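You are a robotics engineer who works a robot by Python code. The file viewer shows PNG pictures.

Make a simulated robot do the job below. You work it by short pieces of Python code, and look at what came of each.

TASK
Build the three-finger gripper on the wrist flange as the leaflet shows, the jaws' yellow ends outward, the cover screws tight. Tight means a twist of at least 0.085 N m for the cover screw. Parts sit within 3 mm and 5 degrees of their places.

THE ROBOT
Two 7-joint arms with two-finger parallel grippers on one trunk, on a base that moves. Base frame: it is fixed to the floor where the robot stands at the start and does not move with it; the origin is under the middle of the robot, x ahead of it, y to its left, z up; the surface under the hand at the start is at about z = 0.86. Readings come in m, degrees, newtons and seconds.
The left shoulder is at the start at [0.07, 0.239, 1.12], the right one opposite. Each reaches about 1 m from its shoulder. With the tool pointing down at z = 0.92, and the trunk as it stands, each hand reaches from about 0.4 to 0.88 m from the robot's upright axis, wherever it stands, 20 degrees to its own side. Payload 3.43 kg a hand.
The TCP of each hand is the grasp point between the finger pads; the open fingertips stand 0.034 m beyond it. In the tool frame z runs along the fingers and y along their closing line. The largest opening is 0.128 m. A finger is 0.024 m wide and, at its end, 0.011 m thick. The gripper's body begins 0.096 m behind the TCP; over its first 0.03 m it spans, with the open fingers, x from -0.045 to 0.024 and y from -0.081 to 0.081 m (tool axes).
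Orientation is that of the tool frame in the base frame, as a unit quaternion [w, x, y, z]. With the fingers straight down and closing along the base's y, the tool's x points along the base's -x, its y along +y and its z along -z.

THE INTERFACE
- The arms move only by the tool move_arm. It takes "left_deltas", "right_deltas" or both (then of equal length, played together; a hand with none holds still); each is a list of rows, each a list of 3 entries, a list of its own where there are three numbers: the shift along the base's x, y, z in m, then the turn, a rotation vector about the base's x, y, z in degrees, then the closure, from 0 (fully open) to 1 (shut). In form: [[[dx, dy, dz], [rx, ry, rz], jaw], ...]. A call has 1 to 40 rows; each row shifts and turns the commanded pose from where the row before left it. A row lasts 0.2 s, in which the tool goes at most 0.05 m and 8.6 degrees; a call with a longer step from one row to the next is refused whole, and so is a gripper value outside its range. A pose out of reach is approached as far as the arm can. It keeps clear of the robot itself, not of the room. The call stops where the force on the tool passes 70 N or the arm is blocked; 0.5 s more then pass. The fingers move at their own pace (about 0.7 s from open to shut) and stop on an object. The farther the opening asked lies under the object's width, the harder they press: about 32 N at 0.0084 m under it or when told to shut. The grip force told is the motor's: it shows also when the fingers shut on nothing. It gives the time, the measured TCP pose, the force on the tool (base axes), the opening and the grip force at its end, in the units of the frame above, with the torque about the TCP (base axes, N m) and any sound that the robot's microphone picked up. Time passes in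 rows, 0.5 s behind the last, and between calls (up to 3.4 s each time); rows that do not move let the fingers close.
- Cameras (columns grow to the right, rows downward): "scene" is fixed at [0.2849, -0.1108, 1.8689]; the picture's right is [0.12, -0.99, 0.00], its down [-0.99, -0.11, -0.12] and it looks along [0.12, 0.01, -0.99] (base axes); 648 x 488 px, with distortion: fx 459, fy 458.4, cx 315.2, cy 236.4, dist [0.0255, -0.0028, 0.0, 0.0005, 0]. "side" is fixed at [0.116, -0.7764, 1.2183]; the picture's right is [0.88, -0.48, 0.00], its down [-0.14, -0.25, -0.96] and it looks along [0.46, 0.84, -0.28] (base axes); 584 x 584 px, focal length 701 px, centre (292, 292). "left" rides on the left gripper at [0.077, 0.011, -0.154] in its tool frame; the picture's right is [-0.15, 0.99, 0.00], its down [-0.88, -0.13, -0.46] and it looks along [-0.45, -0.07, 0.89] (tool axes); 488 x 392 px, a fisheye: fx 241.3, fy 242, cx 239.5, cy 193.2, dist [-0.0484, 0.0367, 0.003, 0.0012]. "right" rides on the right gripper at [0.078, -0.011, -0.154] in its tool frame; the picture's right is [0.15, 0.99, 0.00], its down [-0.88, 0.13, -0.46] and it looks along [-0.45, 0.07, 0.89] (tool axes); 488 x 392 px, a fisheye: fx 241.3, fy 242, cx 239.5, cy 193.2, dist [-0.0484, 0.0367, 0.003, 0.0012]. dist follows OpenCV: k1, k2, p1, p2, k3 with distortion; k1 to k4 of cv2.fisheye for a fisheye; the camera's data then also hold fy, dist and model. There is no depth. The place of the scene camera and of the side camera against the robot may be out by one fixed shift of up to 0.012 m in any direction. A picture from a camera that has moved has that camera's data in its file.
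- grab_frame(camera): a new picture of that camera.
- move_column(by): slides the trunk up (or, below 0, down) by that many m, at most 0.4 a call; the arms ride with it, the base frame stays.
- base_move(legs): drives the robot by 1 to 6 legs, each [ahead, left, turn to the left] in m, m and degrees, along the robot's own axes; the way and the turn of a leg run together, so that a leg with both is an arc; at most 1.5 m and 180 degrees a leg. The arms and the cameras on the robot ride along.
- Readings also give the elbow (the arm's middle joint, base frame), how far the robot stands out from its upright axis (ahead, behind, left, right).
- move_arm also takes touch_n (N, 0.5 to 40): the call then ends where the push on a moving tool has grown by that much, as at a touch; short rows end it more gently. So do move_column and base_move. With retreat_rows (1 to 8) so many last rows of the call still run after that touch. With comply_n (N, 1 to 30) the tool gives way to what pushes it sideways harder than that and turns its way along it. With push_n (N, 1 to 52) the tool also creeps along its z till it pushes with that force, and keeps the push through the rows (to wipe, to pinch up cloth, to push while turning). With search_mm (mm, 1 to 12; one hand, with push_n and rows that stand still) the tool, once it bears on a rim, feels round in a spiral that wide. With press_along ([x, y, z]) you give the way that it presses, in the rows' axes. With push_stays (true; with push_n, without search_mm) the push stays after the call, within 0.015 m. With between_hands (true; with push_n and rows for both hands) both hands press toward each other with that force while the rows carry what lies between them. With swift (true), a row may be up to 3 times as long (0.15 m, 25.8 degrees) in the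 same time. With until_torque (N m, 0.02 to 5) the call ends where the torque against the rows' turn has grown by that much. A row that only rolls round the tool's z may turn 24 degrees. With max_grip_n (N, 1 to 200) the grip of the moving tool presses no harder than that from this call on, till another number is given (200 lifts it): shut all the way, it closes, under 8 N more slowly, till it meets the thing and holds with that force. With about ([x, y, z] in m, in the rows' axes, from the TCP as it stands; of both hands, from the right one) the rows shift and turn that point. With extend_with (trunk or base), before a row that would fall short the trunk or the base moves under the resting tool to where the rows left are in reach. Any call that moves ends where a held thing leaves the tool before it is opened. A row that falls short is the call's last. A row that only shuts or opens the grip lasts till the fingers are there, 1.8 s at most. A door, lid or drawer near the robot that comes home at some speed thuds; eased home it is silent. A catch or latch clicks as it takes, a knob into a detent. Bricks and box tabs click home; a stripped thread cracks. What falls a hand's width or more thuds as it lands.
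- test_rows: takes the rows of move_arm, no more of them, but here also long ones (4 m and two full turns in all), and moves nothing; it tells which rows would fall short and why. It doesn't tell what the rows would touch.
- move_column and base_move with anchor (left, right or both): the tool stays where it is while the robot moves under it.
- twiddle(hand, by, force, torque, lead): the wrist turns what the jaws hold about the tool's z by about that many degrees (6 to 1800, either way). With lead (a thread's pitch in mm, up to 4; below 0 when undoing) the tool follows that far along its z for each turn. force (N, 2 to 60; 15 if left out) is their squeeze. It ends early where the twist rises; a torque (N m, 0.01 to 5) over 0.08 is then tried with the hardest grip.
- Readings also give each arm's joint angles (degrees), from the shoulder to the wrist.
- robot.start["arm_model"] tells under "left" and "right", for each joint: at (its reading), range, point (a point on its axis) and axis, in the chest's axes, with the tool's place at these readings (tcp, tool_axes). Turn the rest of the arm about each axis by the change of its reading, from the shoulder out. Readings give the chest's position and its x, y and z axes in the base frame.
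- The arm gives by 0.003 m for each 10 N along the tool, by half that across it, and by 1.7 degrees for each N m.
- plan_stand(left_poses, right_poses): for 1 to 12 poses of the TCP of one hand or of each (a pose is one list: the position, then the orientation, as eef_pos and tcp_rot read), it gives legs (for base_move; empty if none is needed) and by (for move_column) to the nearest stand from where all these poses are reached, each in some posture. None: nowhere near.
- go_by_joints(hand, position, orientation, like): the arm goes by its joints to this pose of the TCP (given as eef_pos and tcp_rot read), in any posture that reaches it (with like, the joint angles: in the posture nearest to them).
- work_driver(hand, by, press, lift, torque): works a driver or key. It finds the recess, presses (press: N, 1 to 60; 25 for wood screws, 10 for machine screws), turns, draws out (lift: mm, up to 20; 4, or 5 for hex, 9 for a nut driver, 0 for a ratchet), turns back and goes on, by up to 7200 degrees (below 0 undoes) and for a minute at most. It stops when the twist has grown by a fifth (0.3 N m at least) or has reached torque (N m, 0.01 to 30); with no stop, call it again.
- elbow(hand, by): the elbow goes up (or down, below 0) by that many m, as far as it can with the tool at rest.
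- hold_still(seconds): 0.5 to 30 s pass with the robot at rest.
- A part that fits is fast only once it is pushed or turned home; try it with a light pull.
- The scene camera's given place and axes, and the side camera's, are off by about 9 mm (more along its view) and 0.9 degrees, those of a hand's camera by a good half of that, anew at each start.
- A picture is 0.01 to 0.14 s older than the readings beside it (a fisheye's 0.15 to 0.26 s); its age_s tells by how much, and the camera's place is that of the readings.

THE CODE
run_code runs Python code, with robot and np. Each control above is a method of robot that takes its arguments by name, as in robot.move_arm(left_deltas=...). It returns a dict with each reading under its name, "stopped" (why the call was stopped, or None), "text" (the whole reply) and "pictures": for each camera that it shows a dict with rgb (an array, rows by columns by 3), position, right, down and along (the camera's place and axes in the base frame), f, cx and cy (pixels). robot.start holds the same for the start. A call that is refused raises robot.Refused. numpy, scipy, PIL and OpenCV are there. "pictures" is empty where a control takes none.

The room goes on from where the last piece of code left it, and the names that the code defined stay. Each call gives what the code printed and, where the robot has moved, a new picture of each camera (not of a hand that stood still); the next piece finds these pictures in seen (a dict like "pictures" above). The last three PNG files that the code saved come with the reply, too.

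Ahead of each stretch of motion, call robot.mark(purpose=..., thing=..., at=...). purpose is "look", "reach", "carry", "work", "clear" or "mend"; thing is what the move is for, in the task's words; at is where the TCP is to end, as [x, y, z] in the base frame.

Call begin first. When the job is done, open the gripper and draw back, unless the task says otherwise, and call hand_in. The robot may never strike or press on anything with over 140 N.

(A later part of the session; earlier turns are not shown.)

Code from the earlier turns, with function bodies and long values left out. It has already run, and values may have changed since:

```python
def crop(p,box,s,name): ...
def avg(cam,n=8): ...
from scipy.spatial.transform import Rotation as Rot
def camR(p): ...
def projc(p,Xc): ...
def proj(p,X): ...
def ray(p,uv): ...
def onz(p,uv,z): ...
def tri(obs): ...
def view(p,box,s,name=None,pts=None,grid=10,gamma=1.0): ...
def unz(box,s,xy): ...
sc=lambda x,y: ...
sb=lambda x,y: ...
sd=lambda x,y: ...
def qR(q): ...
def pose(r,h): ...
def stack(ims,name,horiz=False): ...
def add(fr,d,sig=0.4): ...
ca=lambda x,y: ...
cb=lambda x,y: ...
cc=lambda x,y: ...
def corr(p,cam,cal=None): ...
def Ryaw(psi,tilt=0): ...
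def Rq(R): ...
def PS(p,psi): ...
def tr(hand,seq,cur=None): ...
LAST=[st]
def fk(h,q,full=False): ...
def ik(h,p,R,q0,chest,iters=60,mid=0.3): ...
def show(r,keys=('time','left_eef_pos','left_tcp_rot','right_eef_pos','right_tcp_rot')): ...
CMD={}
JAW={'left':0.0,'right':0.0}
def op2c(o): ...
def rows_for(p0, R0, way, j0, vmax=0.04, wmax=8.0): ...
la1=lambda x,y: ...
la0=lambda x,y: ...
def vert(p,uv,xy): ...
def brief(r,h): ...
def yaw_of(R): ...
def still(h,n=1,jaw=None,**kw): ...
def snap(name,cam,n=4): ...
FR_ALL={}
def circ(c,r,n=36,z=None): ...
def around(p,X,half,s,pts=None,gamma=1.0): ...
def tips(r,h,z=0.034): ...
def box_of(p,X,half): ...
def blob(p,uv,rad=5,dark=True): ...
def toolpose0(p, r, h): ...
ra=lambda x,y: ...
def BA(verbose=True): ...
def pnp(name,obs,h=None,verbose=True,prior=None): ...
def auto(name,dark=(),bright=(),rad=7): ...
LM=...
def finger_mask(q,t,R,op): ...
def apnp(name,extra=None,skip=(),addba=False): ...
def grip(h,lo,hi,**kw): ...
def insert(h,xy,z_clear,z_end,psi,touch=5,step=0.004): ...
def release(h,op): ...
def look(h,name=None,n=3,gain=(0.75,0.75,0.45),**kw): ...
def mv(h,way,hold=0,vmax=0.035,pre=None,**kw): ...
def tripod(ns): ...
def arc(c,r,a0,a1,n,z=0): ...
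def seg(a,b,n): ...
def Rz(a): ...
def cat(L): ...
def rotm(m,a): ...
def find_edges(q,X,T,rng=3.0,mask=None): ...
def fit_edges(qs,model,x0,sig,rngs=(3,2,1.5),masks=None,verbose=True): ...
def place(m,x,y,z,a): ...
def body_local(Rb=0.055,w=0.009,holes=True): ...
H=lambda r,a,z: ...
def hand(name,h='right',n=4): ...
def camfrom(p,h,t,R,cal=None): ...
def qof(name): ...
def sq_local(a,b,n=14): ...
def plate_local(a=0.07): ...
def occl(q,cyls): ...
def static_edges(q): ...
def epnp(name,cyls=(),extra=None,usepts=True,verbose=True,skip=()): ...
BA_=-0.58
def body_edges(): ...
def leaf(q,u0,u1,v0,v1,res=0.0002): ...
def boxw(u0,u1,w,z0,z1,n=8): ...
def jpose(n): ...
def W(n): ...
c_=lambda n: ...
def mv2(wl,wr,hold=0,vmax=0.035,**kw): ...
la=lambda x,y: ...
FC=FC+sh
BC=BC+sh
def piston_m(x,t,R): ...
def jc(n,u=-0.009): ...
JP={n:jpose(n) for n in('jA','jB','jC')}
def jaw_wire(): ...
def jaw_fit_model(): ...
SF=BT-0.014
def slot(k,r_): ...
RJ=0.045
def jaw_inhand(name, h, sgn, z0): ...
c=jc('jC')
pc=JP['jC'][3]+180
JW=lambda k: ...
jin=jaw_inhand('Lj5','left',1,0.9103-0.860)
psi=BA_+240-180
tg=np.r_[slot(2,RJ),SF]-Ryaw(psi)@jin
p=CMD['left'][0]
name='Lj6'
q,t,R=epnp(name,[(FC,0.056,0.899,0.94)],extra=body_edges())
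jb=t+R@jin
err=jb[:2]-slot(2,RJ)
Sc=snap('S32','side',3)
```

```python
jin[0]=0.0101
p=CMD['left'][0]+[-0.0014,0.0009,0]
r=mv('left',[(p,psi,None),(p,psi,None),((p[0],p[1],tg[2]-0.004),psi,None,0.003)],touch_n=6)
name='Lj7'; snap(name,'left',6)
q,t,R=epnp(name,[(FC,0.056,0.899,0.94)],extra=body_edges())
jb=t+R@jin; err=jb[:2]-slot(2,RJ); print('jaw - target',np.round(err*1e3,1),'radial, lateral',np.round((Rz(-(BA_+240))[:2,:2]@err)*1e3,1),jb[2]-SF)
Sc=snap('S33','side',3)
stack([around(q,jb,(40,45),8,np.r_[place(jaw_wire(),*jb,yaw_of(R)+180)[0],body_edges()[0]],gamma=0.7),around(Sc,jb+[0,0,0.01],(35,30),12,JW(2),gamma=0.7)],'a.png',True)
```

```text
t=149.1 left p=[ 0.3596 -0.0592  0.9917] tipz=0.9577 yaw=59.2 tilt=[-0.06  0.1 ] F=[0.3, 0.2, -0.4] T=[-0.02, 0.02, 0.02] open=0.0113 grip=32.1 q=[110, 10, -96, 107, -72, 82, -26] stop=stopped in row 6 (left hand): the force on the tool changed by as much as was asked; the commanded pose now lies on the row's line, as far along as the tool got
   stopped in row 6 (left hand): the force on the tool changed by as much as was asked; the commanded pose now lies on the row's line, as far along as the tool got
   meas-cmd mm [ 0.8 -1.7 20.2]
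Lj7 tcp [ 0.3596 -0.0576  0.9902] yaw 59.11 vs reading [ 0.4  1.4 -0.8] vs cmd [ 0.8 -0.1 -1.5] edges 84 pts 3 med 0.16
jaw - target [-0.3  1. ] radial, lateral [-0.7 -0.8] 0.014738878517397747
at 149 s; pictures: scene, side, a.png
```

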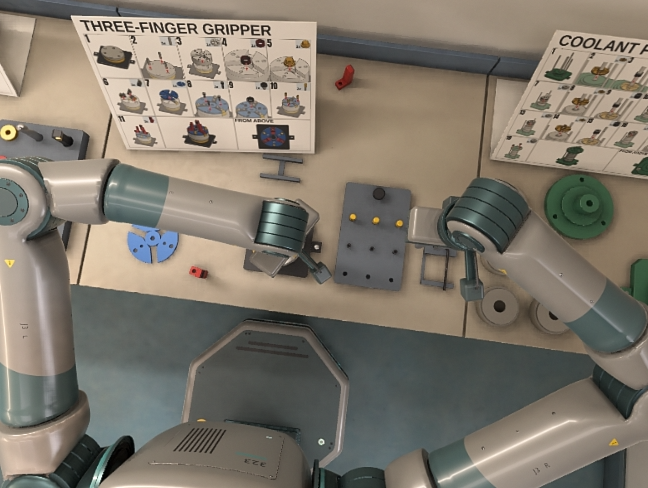

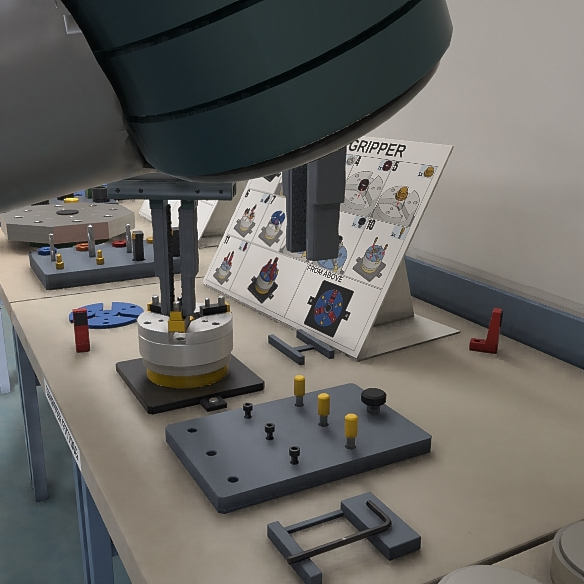

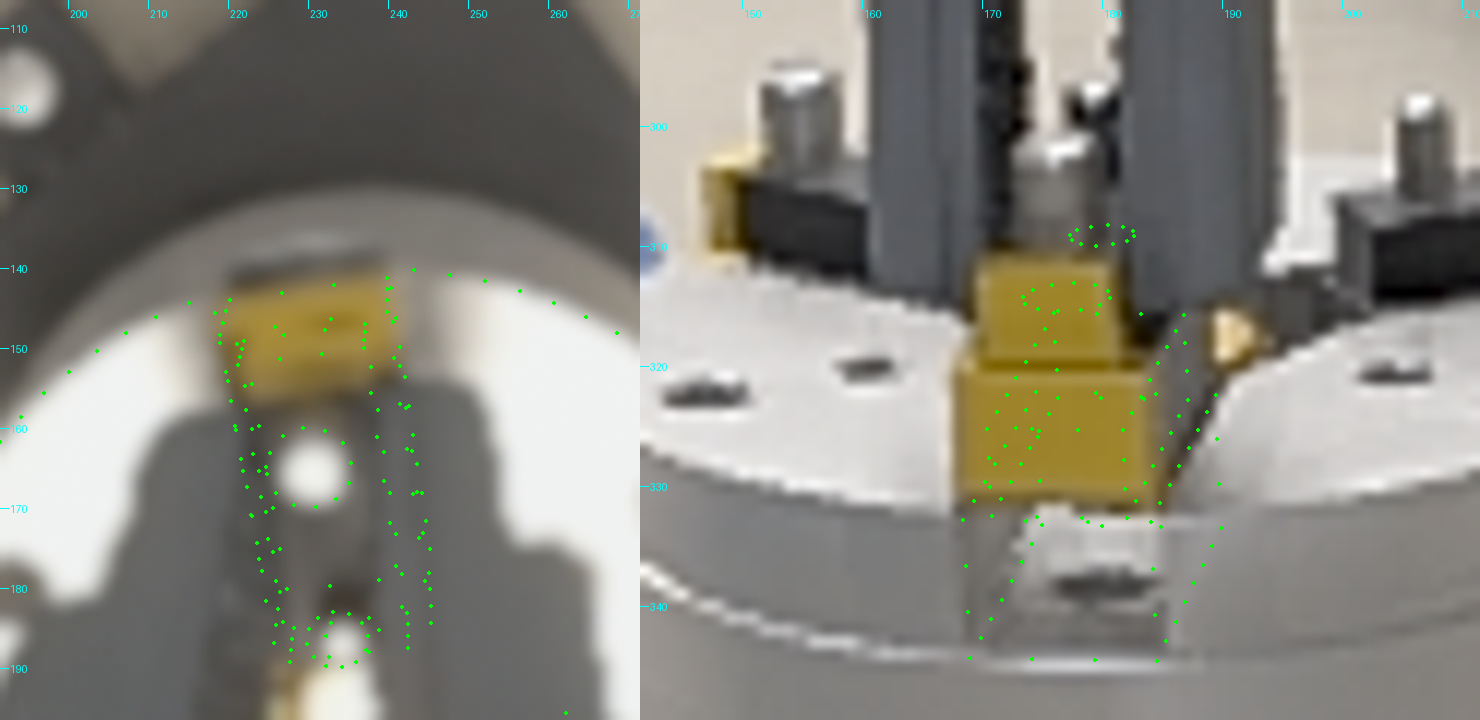

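```python
p=CMD['left'][0]+[0.0004,-0.0007,-0.0008]
r=mv('left',[(p,psi,None),(p,psi,None),((p[0],p[1],tg[2]-0.004),psi,None,0.003)],touch_n=7)
name='Lj8'; snap(name,'left',6)
q,t,R=epnp(name,[(FC,0.056,0.899,0.94)],extra=body_edges())
jb=t+R@jin; err=jb[:2]-slot(2,RJ); print('jaw - target',np.round(err*1e3,1),'radial, lateral',np.round((Rz(-(BA_+240))[:2,:2]@err)*1e3,1),jb[2]-SF)
Sc=snap('S33','side',3)
stack([around(q,jb,(40,45),8,np.r_[place(jaw_wire(),*jb,yaw_of(R)+180)[0],body_edges()[0]],gamma=0.7),around(Sc,jb+[0,0,0.01],(35,30),12,JW(2),gamma=0.7)],'a.png',True)
```

```text
t=150.6 left p=[ 0.3596 -0.0594  0.9916] tipz=0.9576 yaw=59.2 tilt=[-0.06  0.1 ] F=[0.3, 0.2, 0.4] T=[0.0, 0.01, 0.0] open=0.0113 grip=32.1 q=[110, 10, -96, 107, -72, 82, -26] stop=stopped in row 5 (left hand): the force on the tool changed by as much as was asked; the commanded pose now lies on the row's line, as far along as the tool got
   stopped in row 5 (left hand): the force on the tool changed by as much as was asked; the commanded pose now lies on the row's line, as far along as the tool got
   meas-cmd mm [ 0.4 -1.2 20.1]
Lj8 tcp [ 0.3596 -0.0578  0.9902] yaw 59.11 vs reading [ 0.5  1.5 -0.8] vs cmd [ 0.4  0.4 -1.4] edges 83 pts 3 med 0.14
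jaw - target [-0.3  0.8] radial, lateral [-0.5 -0.6] 0.014732321171887275
at 151 s; pictures: scene, side, a.png
```

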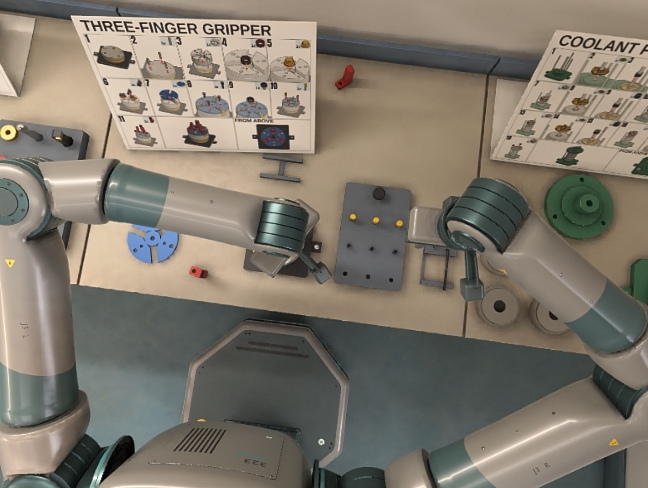

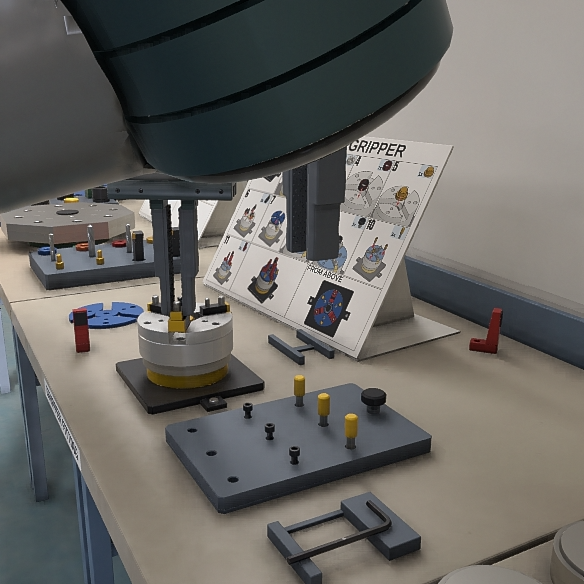

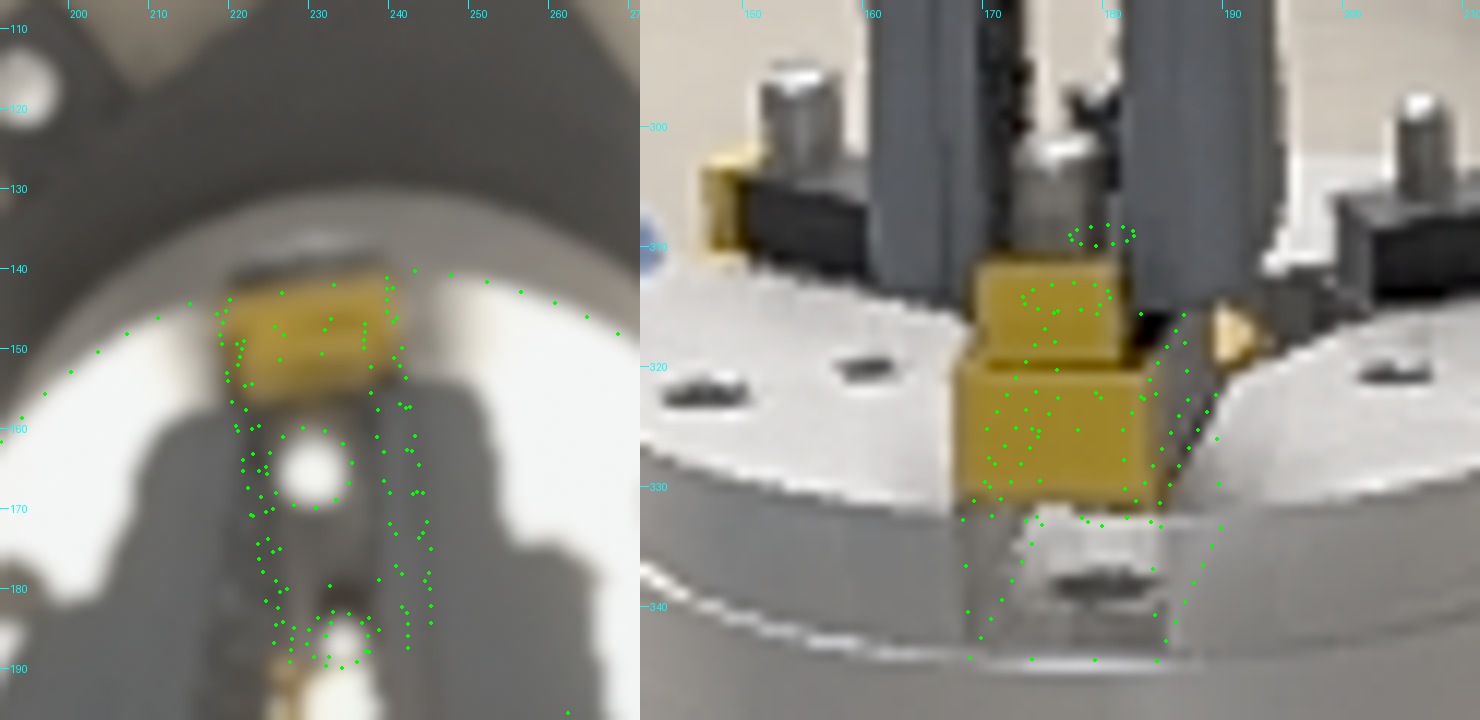

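```python
p=CMD['left'][0]+[0.0006,-0.0005,0.0005]
r=mv('left',[(p,psi,None),(p,psi,None),((p[0],p[1],tg[2]-0.004),psi,None,0.003)],touch_n=7)
name='Lj9'; snap(name,'left',6)
q,t,R=epnp(name,[(FC,0.056,0.899,0.94)],extra=body_edges())
jb=t+R@jin; err=jb[:2]-slot(2,RJ); print('jaw - target',np.round(err*1e3,1),'radial, lateral',np.round((Rz(-(BA_+240))[:2,:2]@err)*1e3,1),jb[2]-SF)
Sc=snap('S33','side',3)
stack([around(q,jb,(40,45),8,np.r_[place(jaw_wire(),*jb,yaw_of(R)+180)[0],body_edges()[0]],gamma=0.7),around(Sc,jb+[0,0,0.01],(35,30),12,JW(2),gamma=0.7)],'a.png',True)
```

```text
t=152.1 left p=[ 0.3596 -0.0601  0.9911] tipz=0.9571 yaw=59.2 tilt=[-0.06  0.1 ] F=[-0.3, 0.0, 0.3] T=[-0.02, -0.03, -0.01] open=0.0113 grip=32.0 q=[110, 10, -96, 106, -72, 82, -26] stop=stopped in row 5 (left hand): the force on the tool changed by as much as was asked; the commanded pose now lies on the row's line, as far along as the tool got
   stopped in row 5 (left hand): the force on the tool changed by as much as was asked; the commanded pose now lies on the row's line, as far along as the tool got
   meas-cmd mm [-0.2 -1.4 19.6]
Lj9 tcp [ 0.3608 -0.0591  0.9902] yaw 59.13 vs reading [ 0.4  0.8 -0.7] vs cmd [ 1.  -0.4 -0.9] edges 84 pts 3 med 0.17
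jaw - target [ 0.9 -0.5] radial, lateral [0. 1.] 0.014738113676141973
at 152 s; pictures: scene, side, a.png
```

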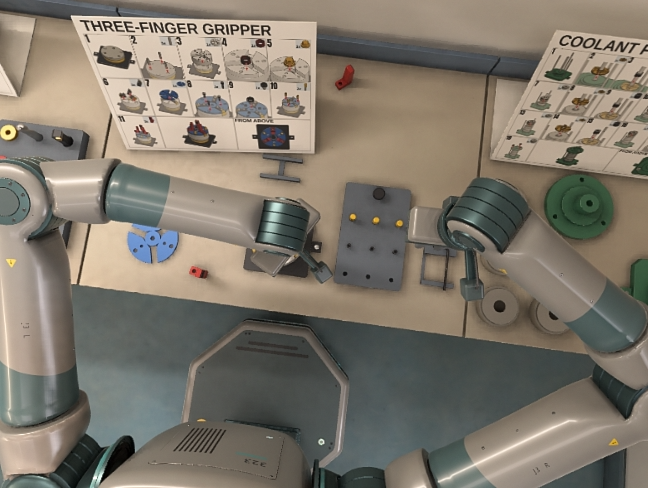

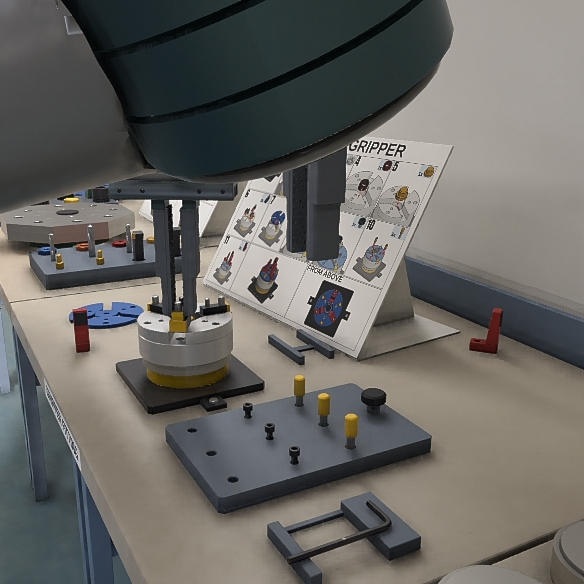

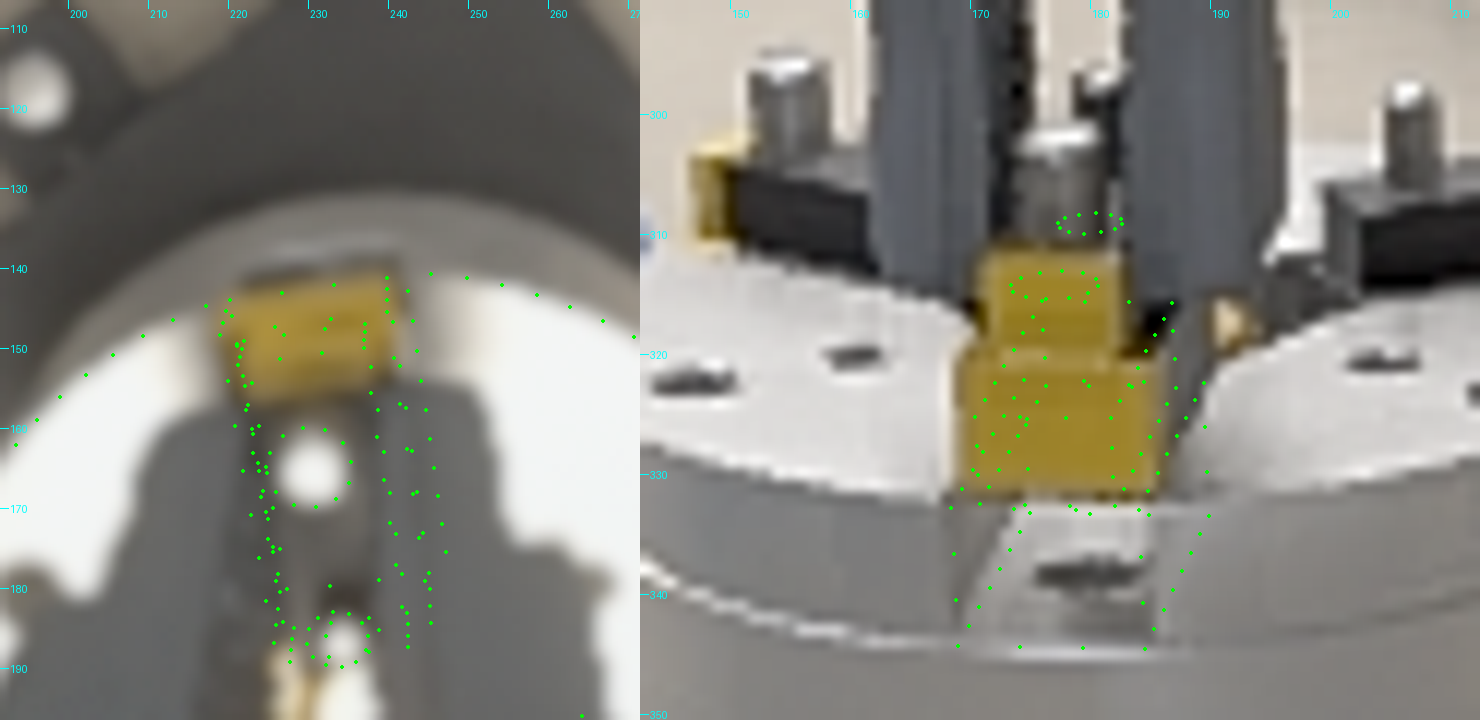

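```python
def sweep(h,dxy,n,tail=6,push=2.5,**kw):
    rows=[[[float(dxy[0]/n),float(dxy[1]/n),0.0],[0,0,0],float(JAW[h])]]*n+[[[0,0,0],[0,0,0],float(JAW[h])]]*tail
    r=robot.move_arm(**{h+'_deltas':rows},push_n=push,**kw); LAST[0]=r; brief(r,h)
    CMD[h][0]=CMD[h][0]+[dxy[0],dxy[1],0]; CMD[h][0][2]=r[h+'_eef_pos'][2]-max(0,r[h+'_wrist_force'][2])/2600; return r
r=sweep('left',np.array([-0.861,0.509])*0.0011,5,tail=7)
name='Lj10'; snap(name,'left',6)
q,t,R=epnp(name,[(FC,0.056,0.899,0.94)],extra=body_edges())
jb=t+R@jin; err=jb[:2]-slot(2,RJ); print('jaw - target',np.round(err*1e3,1),'radial, lateral',np.round((Rz(-(BA_+240))[:2,:2]@err)*1e3,1),jb[2]-SF)
Sc=snap('S33','side',3)
stack([around(q,jb,(40,45),8,np.r_[place(jaw_wire(),*jb,yaw_of(R)+180)[0],body_edges()[0]],gamma=0.7),around(Sc,jb+[0,0,0.01],(35,30),12,JW(2),gamma=0.7)],'a.png',True)
```

```text
t=154.9 left p=[ 0.3593 -0.0596  0.984 ] tipz=0.9500 yaw=59.2 tilt=[-0.06  0.1 ] F=[0.2, -0.6, -2.2] T=[0.03, 0.0, -0.01] open=0.0113 grip=32.1 q=[110, 10, -96, 107, -72, 82, -26] stop=None
Lj10 tcp [ 0.3595 -0.0588  0.9847] yaw 59.16 vs reading [0.2 0.9 0.4] vs cmd [ 0.7 -0.7  0.7] edges 84 pts 3 med 0.13
jaw - target [-0.4 -0.2] radial, lateral [ 0.4 -0.2] 0.009189264109953799
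at 155 s; pictures: scene, left, side, a.png
```

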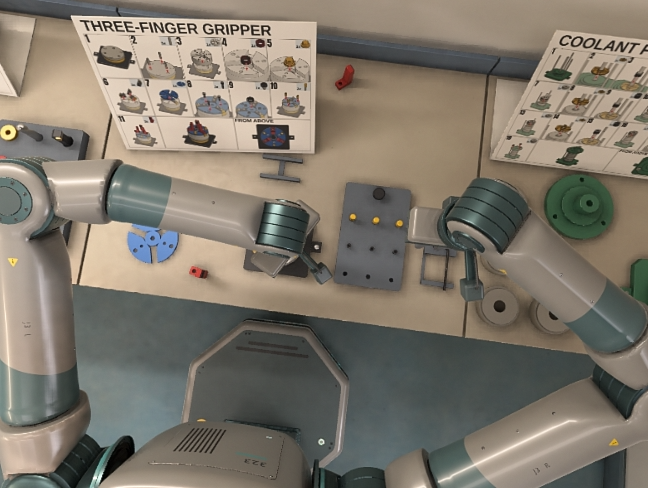

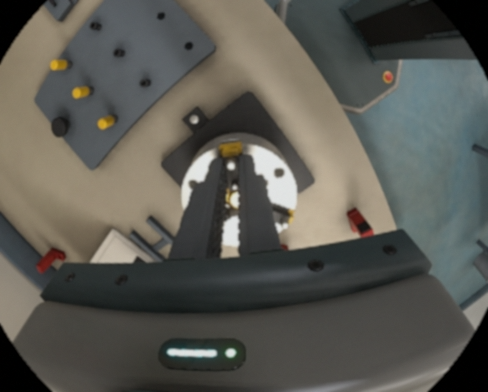

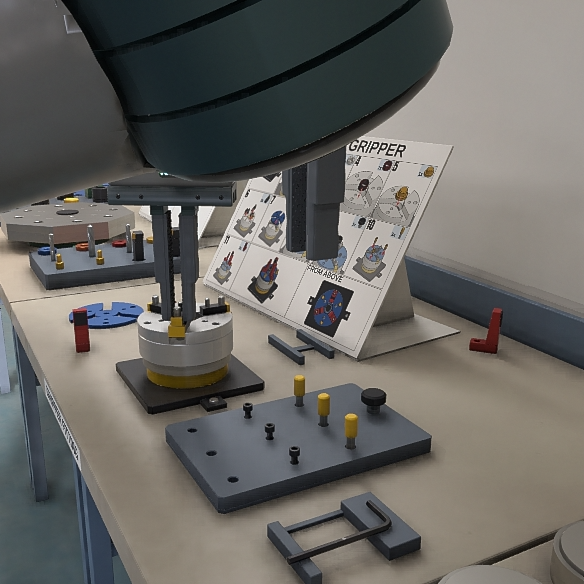

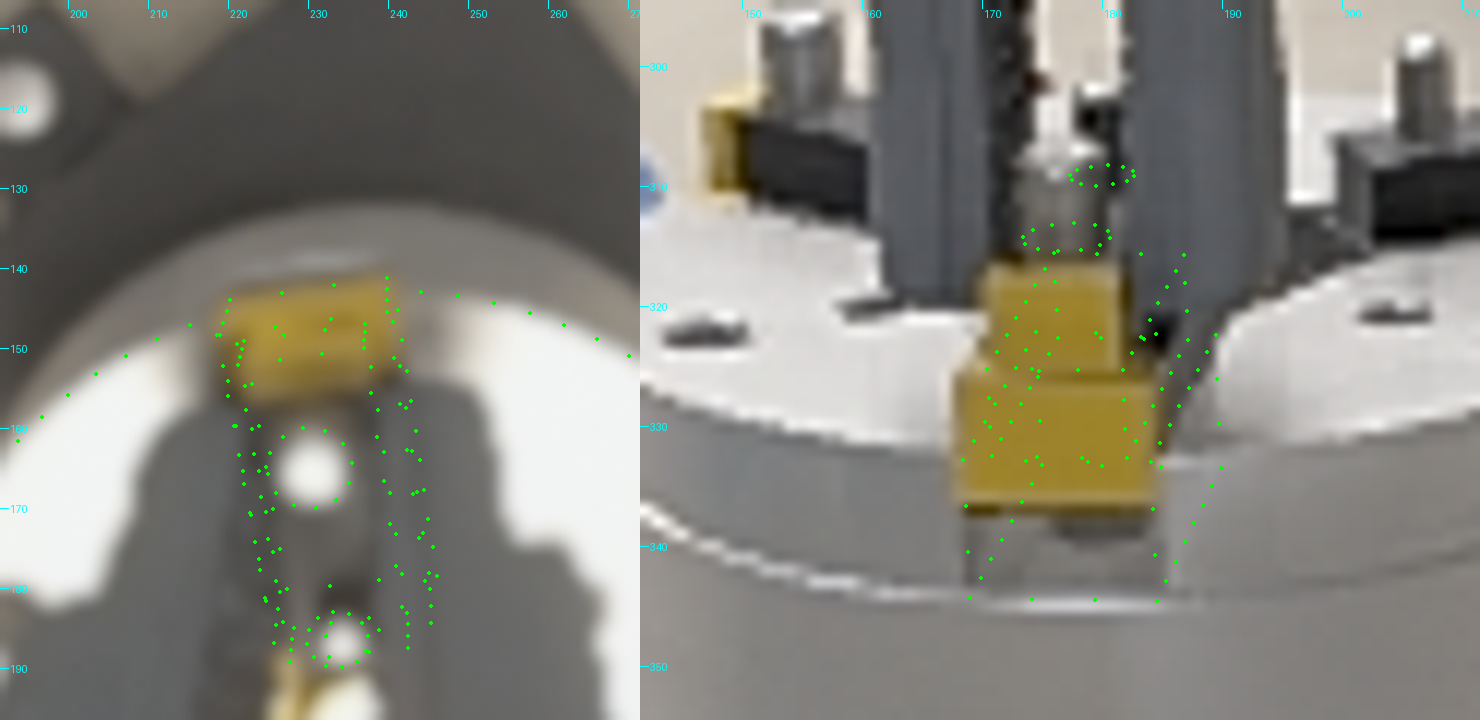

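```python
p=CMD['left'][0]
r=mv('left',[((p[0],p[1],tg[2]-0.004),psi,None,0.003)],touch_n=7)
assert r['left_eef_pos'][2]<0.978
robot.mark(purpose='clear',thing='third jaw',at=[float(p[0]),float(p[1]),1.0])
release('left',0.022)
c_,rr_,aa_=tripod(['cv_far','cv_L','cv_R']); CV=np.array([c_[0],c_[1],0.8662]); CA=aa_[0]+60; print(CV,CA)
pc=CA-60; p=CMD['left'][0]
robot.mark(purpose='reach',thing='cover',at=[float(CV[0]),float(CV[1]),0.8952])
r=mv('left',[(p+[0,0,0.026],psi,None,0.015),((0.358,-0.02,1.02),52,op2c(0.04)),((CV[0],CV[1]-0.04,0.995),pc+4,0.0),((CV[0],CV[1],0.96),pc,None),((CV[0],CV[1],0.92),pc,None,0.015)],hold=1)
q,t,R=look('left',n=6)
def cover_local(w=0.007,Rb=0.055):
    L=[]
    for a in(0,120,240):
        L+=[rotm(arc((0,0),Rb,11,109,24),a),rotm(seg((0.024,w,0),(0.052,w,0),10),a),rotm(seg((0.024,-w,0),(0.052,-w,0),10),a)]
    return cat(L)
xc=fit_edges(q,lambda x:place(cover_local(x[4],x[5]),*x[:4]),[*CV,CA,0.007,0.055],[.002,.002,.0003,2,.001,.001],masks=finger_mask(q,t,R,0.128))
around(q,CV,(75,70),8,place(cover_local(xc[4],xc[5]),*xc[:4])[0]).save('a.png')
Sc=snap('S34','side',4); Cc=snap('C34','scene',5)
stack([around(Sc,BC,(55,35),8,np.r_[JW(0),JW(1),JW(2)]),around(Cc,BC,(30,30),10)],'b.png',True)
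```

```text
t=156.7 left p=[ 0.3588 -0.0607  0.9761] tipz=0.9421 yaw=59.2 tilt=[-0.06  0.1 ] F=[0.8, 0.5, 0.4] T=[-0.01, -0.04, -0.01] open=0.0113 grip=31.0 q=[109, 10, -97, 107, -73, 81, -25] stop=stopped in row 5 (left hand): the force on the tool changed by as much as was asked; the commanded pose now lies on the row's line, as far along as the tool got
   stopped in row 5 (left hand): the force on the tool changed by as much as was asked; the commanded pose now lies on the row's line, as far along as the tool got
   meas-cmd mm [-0.1 -2.5  4.6]
t=157.2 left p=[ 0.3585 -0.0595  0.9771] tipz=0.9431 yaw=59.2 tilt=[-0.06  0.1 ] F=[1.1, 0.2, 0.5] T=[0.0, 0.01, 0.02] open=0.0223 grip=0.0 q=[109, 10, -97, 107, -73, 81, -25] stop=None
[0.3521 0.2477 0.8662] 73.91901431499781
t=161.3 left p=[0.3527 0.2475 0.9192] tipz=0.8852 yaw=13.4 tilt=[-0.01  0.11] F=[-0.8, -0.9, 0.5] T=[0.01, 0.02, -0.01] open=0.1278 grip=0.1 q=[99, 53, -95, 128, -85, 88, -92] stop=None
   meas-cmd mm [ 0.6 -0.2 -0.8]
Lt161.3 true tcp [0.3533 0.2475 0.919 ] yaw 13.29 vs cmd mm [ 1.3 -0.2 -1. ] res {'tabL': [-0.1, 0.5], 'cover': [0.1, -0.1], 'cv_far': [0.3, -0.3], 'cv_L': [-0.6, 0.5], 'cs_far': [0.0, -0.2]}
fit [ 0.352   0.2475  0.8662 73.6437  0.0066  0.0548] n 128 med res px 0.13
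at 161 s; pictures: scene, left, side, a.png, b.png
```

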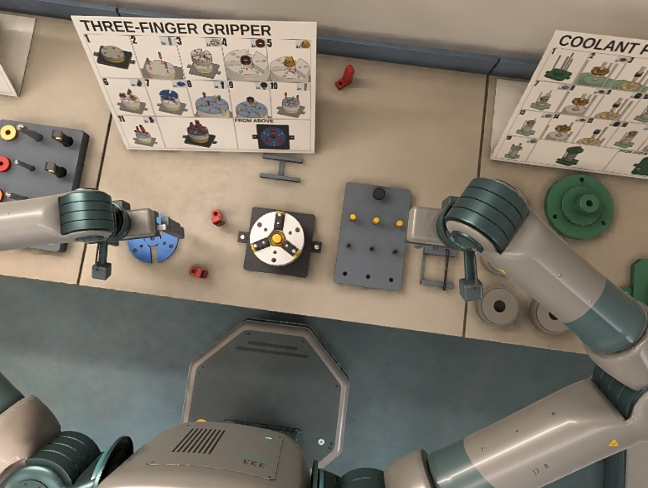

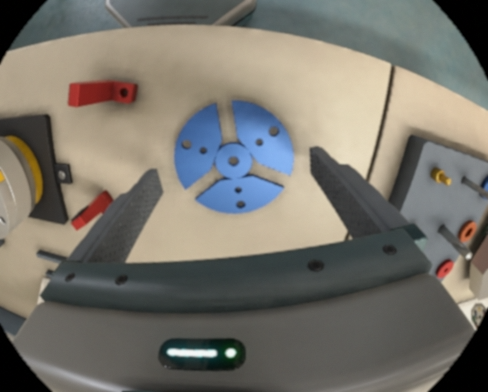

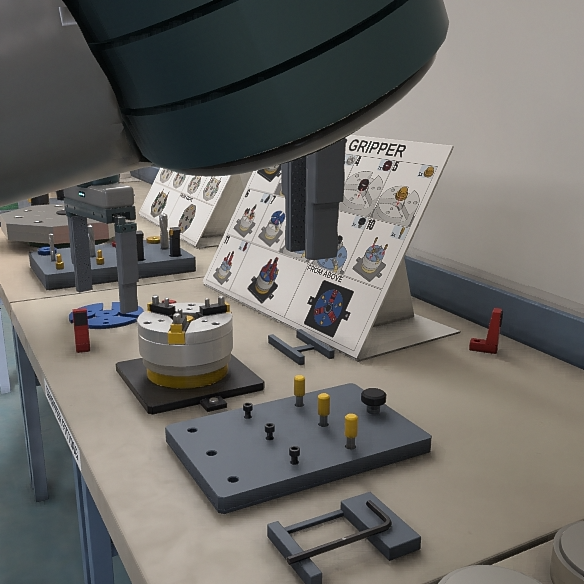

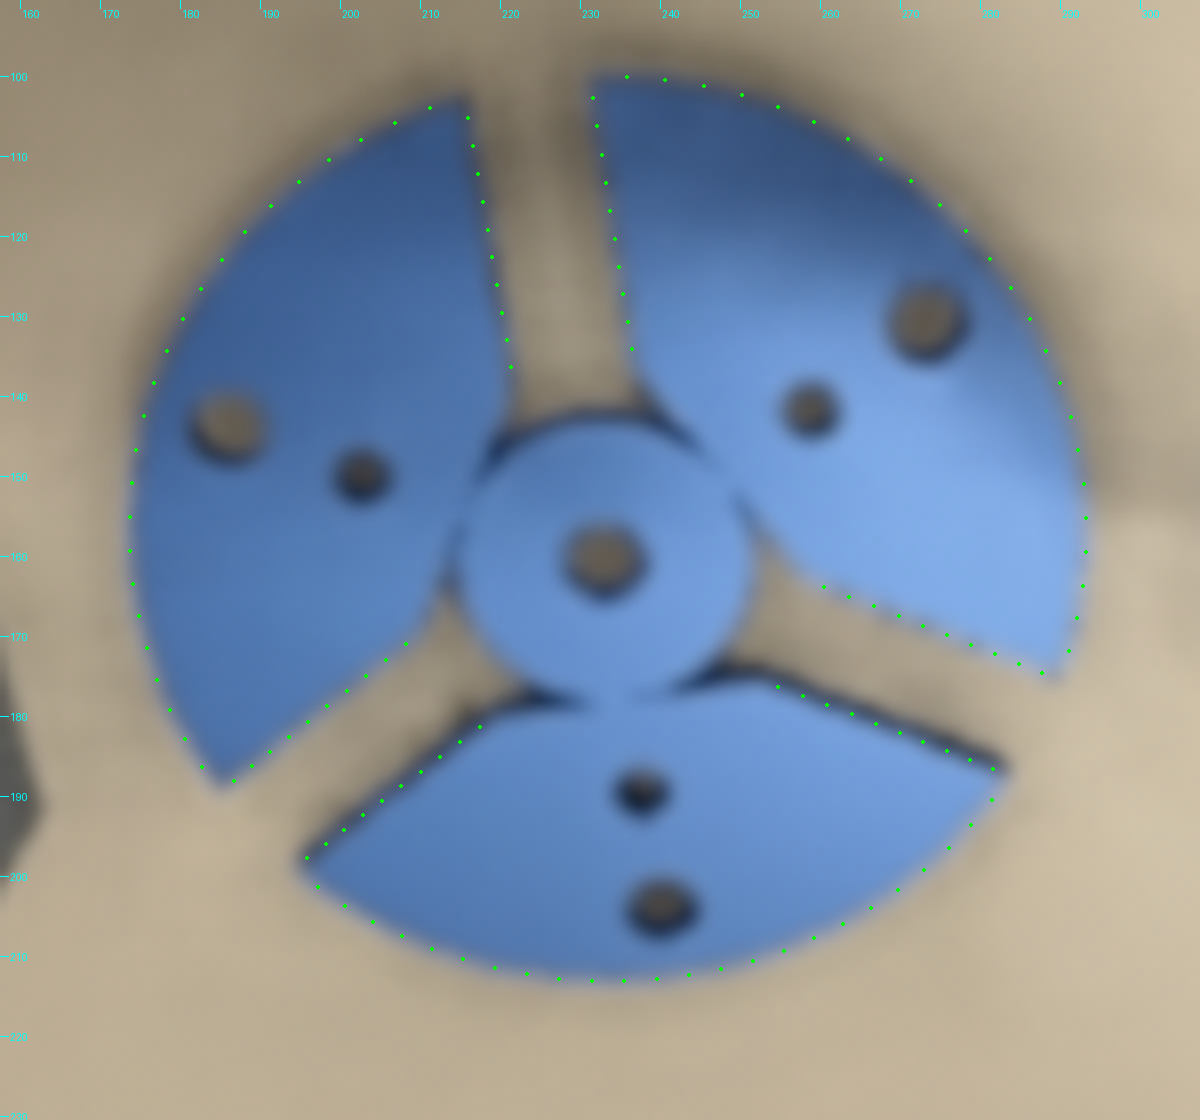

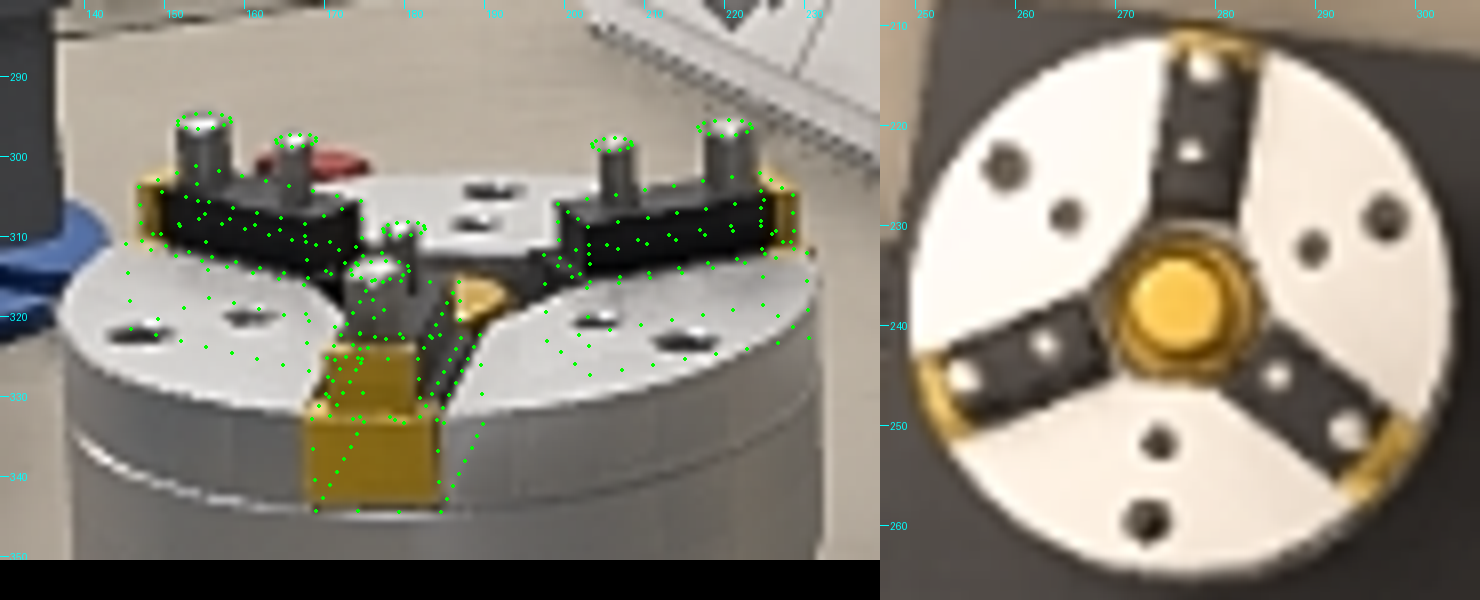

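```python
CV=np.array([0.352,0.2475,0.8662])
r=mv('left',[((CV[0],CV[1],0.899),pc,None,0.008),((CV[0],CV[1],0.892),pc,None,0.002)],touch_n=3)
```

```text
t=163.7 left p=[0.3516 0.2455 0.8941] tipz=0.8601 yaw=13.4 tilt=[-0.13  0.1 ] F=[-0.2, 0.0, -0.3] T=[0.0, -0.03, 0.02] open=0.1278 grip=0.0 q=[97, 53, -97, 128, -87, 86, -92] stop=stopped in row 7 (left hand): the force on the tool changed by as much as was asked; the commanded pose now lies on the row's line, as far along as the tool got
   stopped in row 7 (left hand): the force on the tool changed by as much as was asked; the commanded pose now lies on the row's line, as far along as the tool got
   meas-cmd mm [-0.4 -2.   2.1]
at 164 s; pictures: scene, left, side
```

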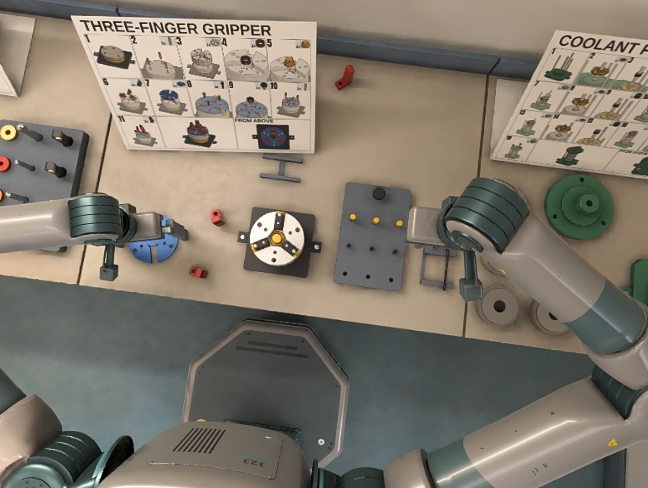

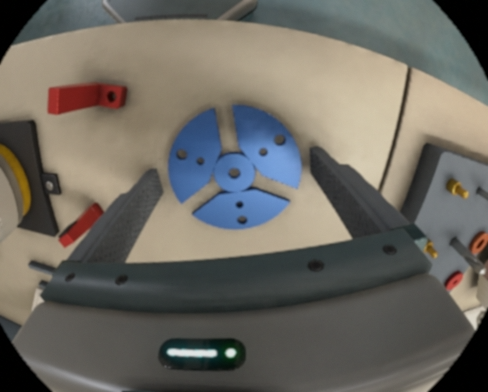

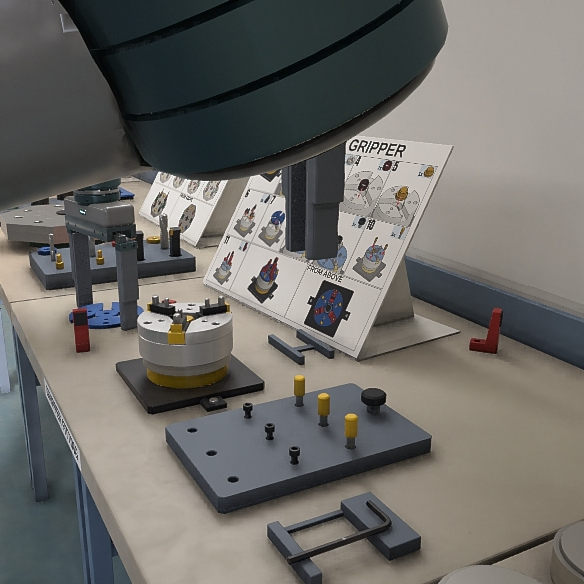

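```python
p=CMD['left'][0]+[0,0.0005,0.0007]
r=mv('left',[(p,pc,None)])
r=grip('left',0.104,0.112)
for n in('cover','cv_far','cv_R','cv_L','cs_far'): del LM[n]
def cover_inhand(name,x0,full=False):
    c,p_,r_=FR_ALL[name]; q=camfrom(p_,c,np.zeros(3),np.diag([-1.,1,-1])); m=finger_mask(q,np.zeros(3),np.diag([-1.,1,-1]),0.111)
    def mdl(x):
        X,T=cover_local(0.007,0.055); Rr=Rot.from_euler('xy',x[4:6],degrees=True).as_matrix()@Rz(x[3]); X=X@Rr.T+x[:3]; T=T@Rr.T
        n=np.cross(T,[0,0,1.]); 
        # outward normal of the part at each edge: drop the edges whose wall faces the camera
        X0,T0=cover_local(0.007,0.055); r0=np.linalg.norm(X0[:,:2],axis=1); out=np.zeros_like(X0)
        rim=r0>0.0545; out[rim]=X0[rim]/r0[rim,None]
        ang=np.degrees(np.arctan2(X0[:,1],X0[:,0])); k=np.round(ang/120)*120; s=np.sign(ang-k)
        out[~rim]=(-s[:,None]*np.c_[-np.sin(np.radians(k)),np.cos(np.radians(k)),0*k])[~rim]
        vis=((q['position']-X)*(out@Rr.T)).sum(1)>0; X=X.copy(); X[vis]-=Rr@[0,0,0.006]
        return X,T
    x=fit_edges(q,mdl,x0,[.002,.002,.001,2,1,1],masks=m)
    return x,q,mdl(x)[0]
snap('Lc1','left',6); xci,qq,X=cover_inhand('Lc1',[0,0,-0.0285,73.64-13.35,0,0])
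around(qq,xci[:3],(80,75),7,X).save('a.png')
```

```text
t=164.3 left p=[0.3515 0.2466 0.8951] tipz=0.8611 yaw=13.4 tilt=[-0.13  0.1 ] F=[-0.5, 0.2, 1.2] T=[0.02, 0.0, 0.0] open=0.1278 grip=0.1 q=[98, 53, -97, 129, -87, 86, -92] stop=None
   meas-cmd mm [-0.5 -1.4  0.3]
t=165.2 left p=[0.3514 0.2464 0.8953] tipz=0.8613 yaw=13.4 tilt=[-0.01  0.11] F=[0.6, 0.0, 0.4] T=[-0.01, 0.02, 0.04] open=0.109 grip=31.6 q=[98, 53, -97, 128, -87, 86, -92] stop=None
fit [ 0.0009  0.0004 -0.0297 60.6665  0.2336  0.376 ] n 113 med res px 0.12
at 165 s; pictures: scene, left, side, a.png
```

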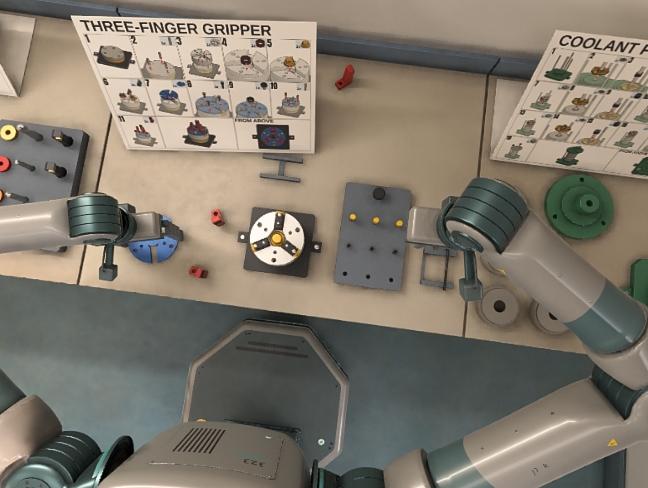

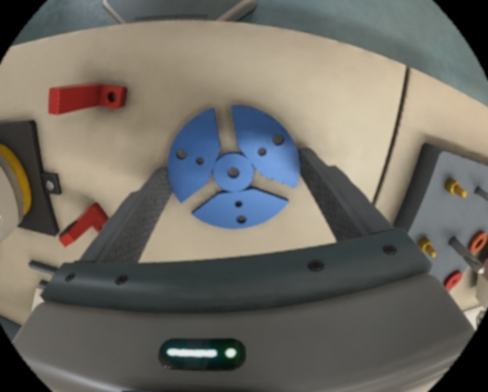

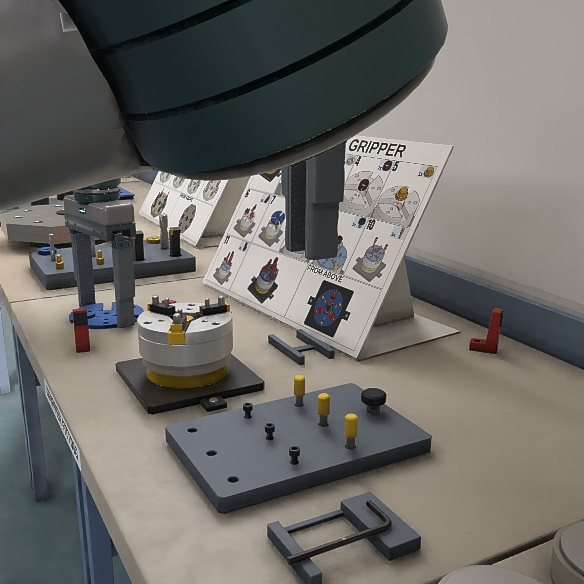

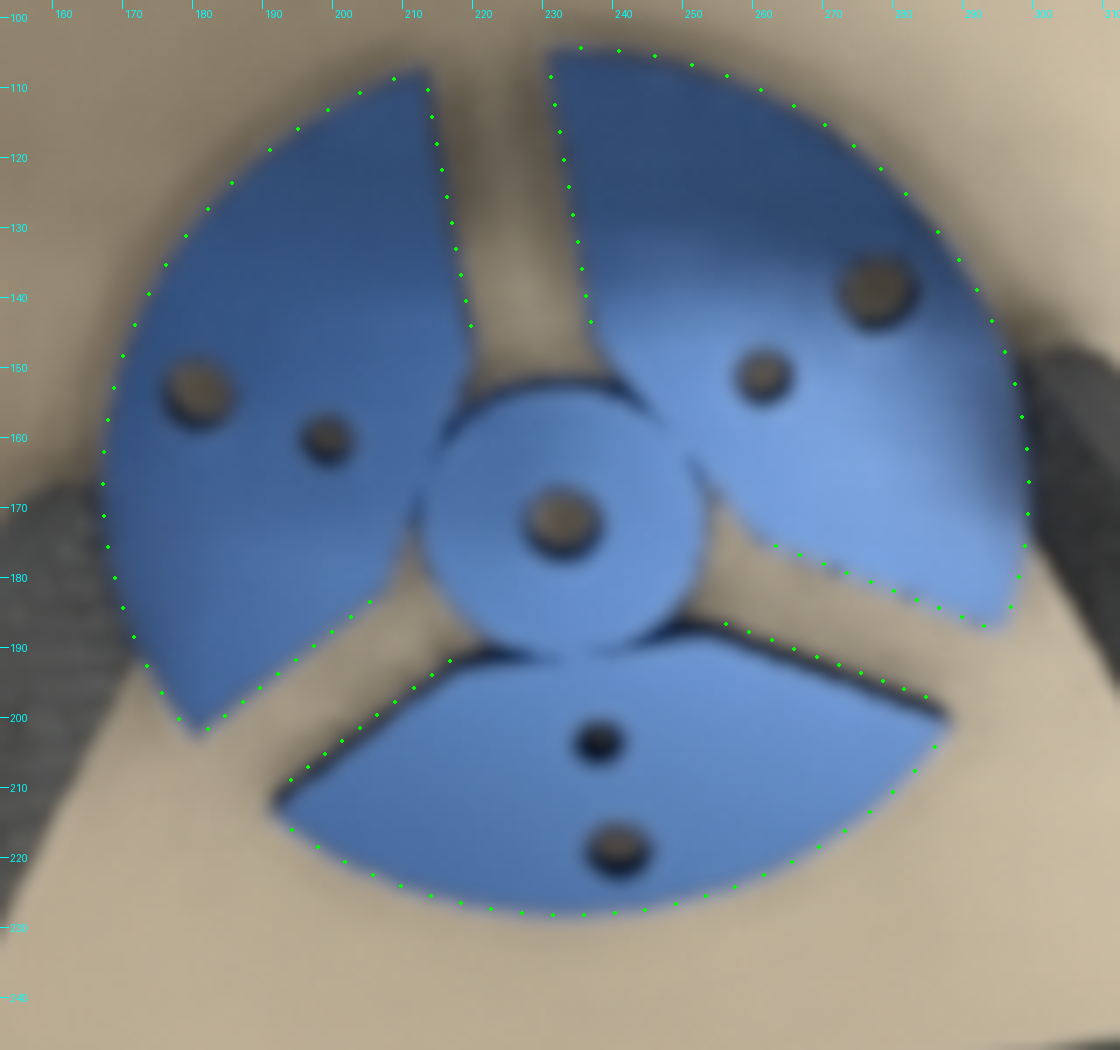

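```python
psi=BA_+120-xci[3]; tg=BC+[0,0,0.006]-Rz(psi)@xci[:3]; print(psi,tg)
robot.mark(purpose='carry',thing='cover onto the gripper body',at=[float(a) for a in tg])
p=CMD['left'][0]
r=mv('left',[(p+[0,0,0.025],pc,None,0.013),(p+[0.002,-0.012,0.09],pc+3,None),((0.362,0.14,1.02),32,None),((tg[0]-0.002,tg[1]+0.025,1.024),psi-2,None),((tg[0],tg[1],1.018),psi,None,0.02),((tg[0],tg[1],0.998),psi,None,0.008)],hold=1)
def cover_check(name):
    snap(name,'left',6); c,p_,r_=FR_ALL[name]; t,R=toolpose0(p_,r_,c)
    x,qq,X=cover_inhand(name,xci)
    cc=t+R@np.array([-x[0],x[1],-x[2]])
    q,t,R=epnp(name,[(FC,0.056,0.899,0.94),(cc,0.056,cc[2]-0.006,cc[2])])
    cc=t+R@np.array([-x[0],x[1],-x[2]]); ya=yaw_of(R)+x[3]-120
    print('cover - body mm',np.round((cc-BC)*1e3,1),'yaw err',round(ya-BA_,2))
    Sc=snap('S'+name,'side',3)
    stack([around(q,cc,(75,75),5,np.r_[circ(np.r_[slot(0,.045),0.9572],0.004,10),circ(np.r_[slot(1,.045),0.9572],0.004,10),circ(np.r_[slot(2,.045),0.9572],0.004,10),static_edges(q)[0]]),around(Sc,BC+[0,0,0.008],(60,40),7,circ(cc,0.055))],'a.png',True)
    return q,t,R,cc,ya
q,t,R,cc,ya=cover_check('Lc2')
```

```text
58.75348006530504 [ 0.3771 -0.0297  0.9749]
t=169.8 left p=[ 0.3758 -0.0317  0.9978] tipz=0.9638 yaw=58.3 tilt=[-0.06  0.1 ] F=[-0.8, -0.5, -0.5] T=[0.0, 0.02, 0.01] open=0.109 grip=32.2 q=[110, 14, -95, 107, -72, 84, -30] stop=None
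   meas-cmd mm [-1.3 -2.  -0.2]
fit [ 0.0011  0.0003 -0.0295 60.8155  0.6782  0.406 ] n 105 med res px 0.14
Lc2 tcp [ 0.3761 -0.0321  0.9977] yaw 58.2 vs reading [ 0.2  0.2 -0.2] vs cmd [-1.1 -2.4 -0.3] edges 30 pts 2 med 0.11
cover - body mm [-1.  -2.4 29. ] yaw err -0.4
at 170 s; pictures: scene, left, side, a.png
```

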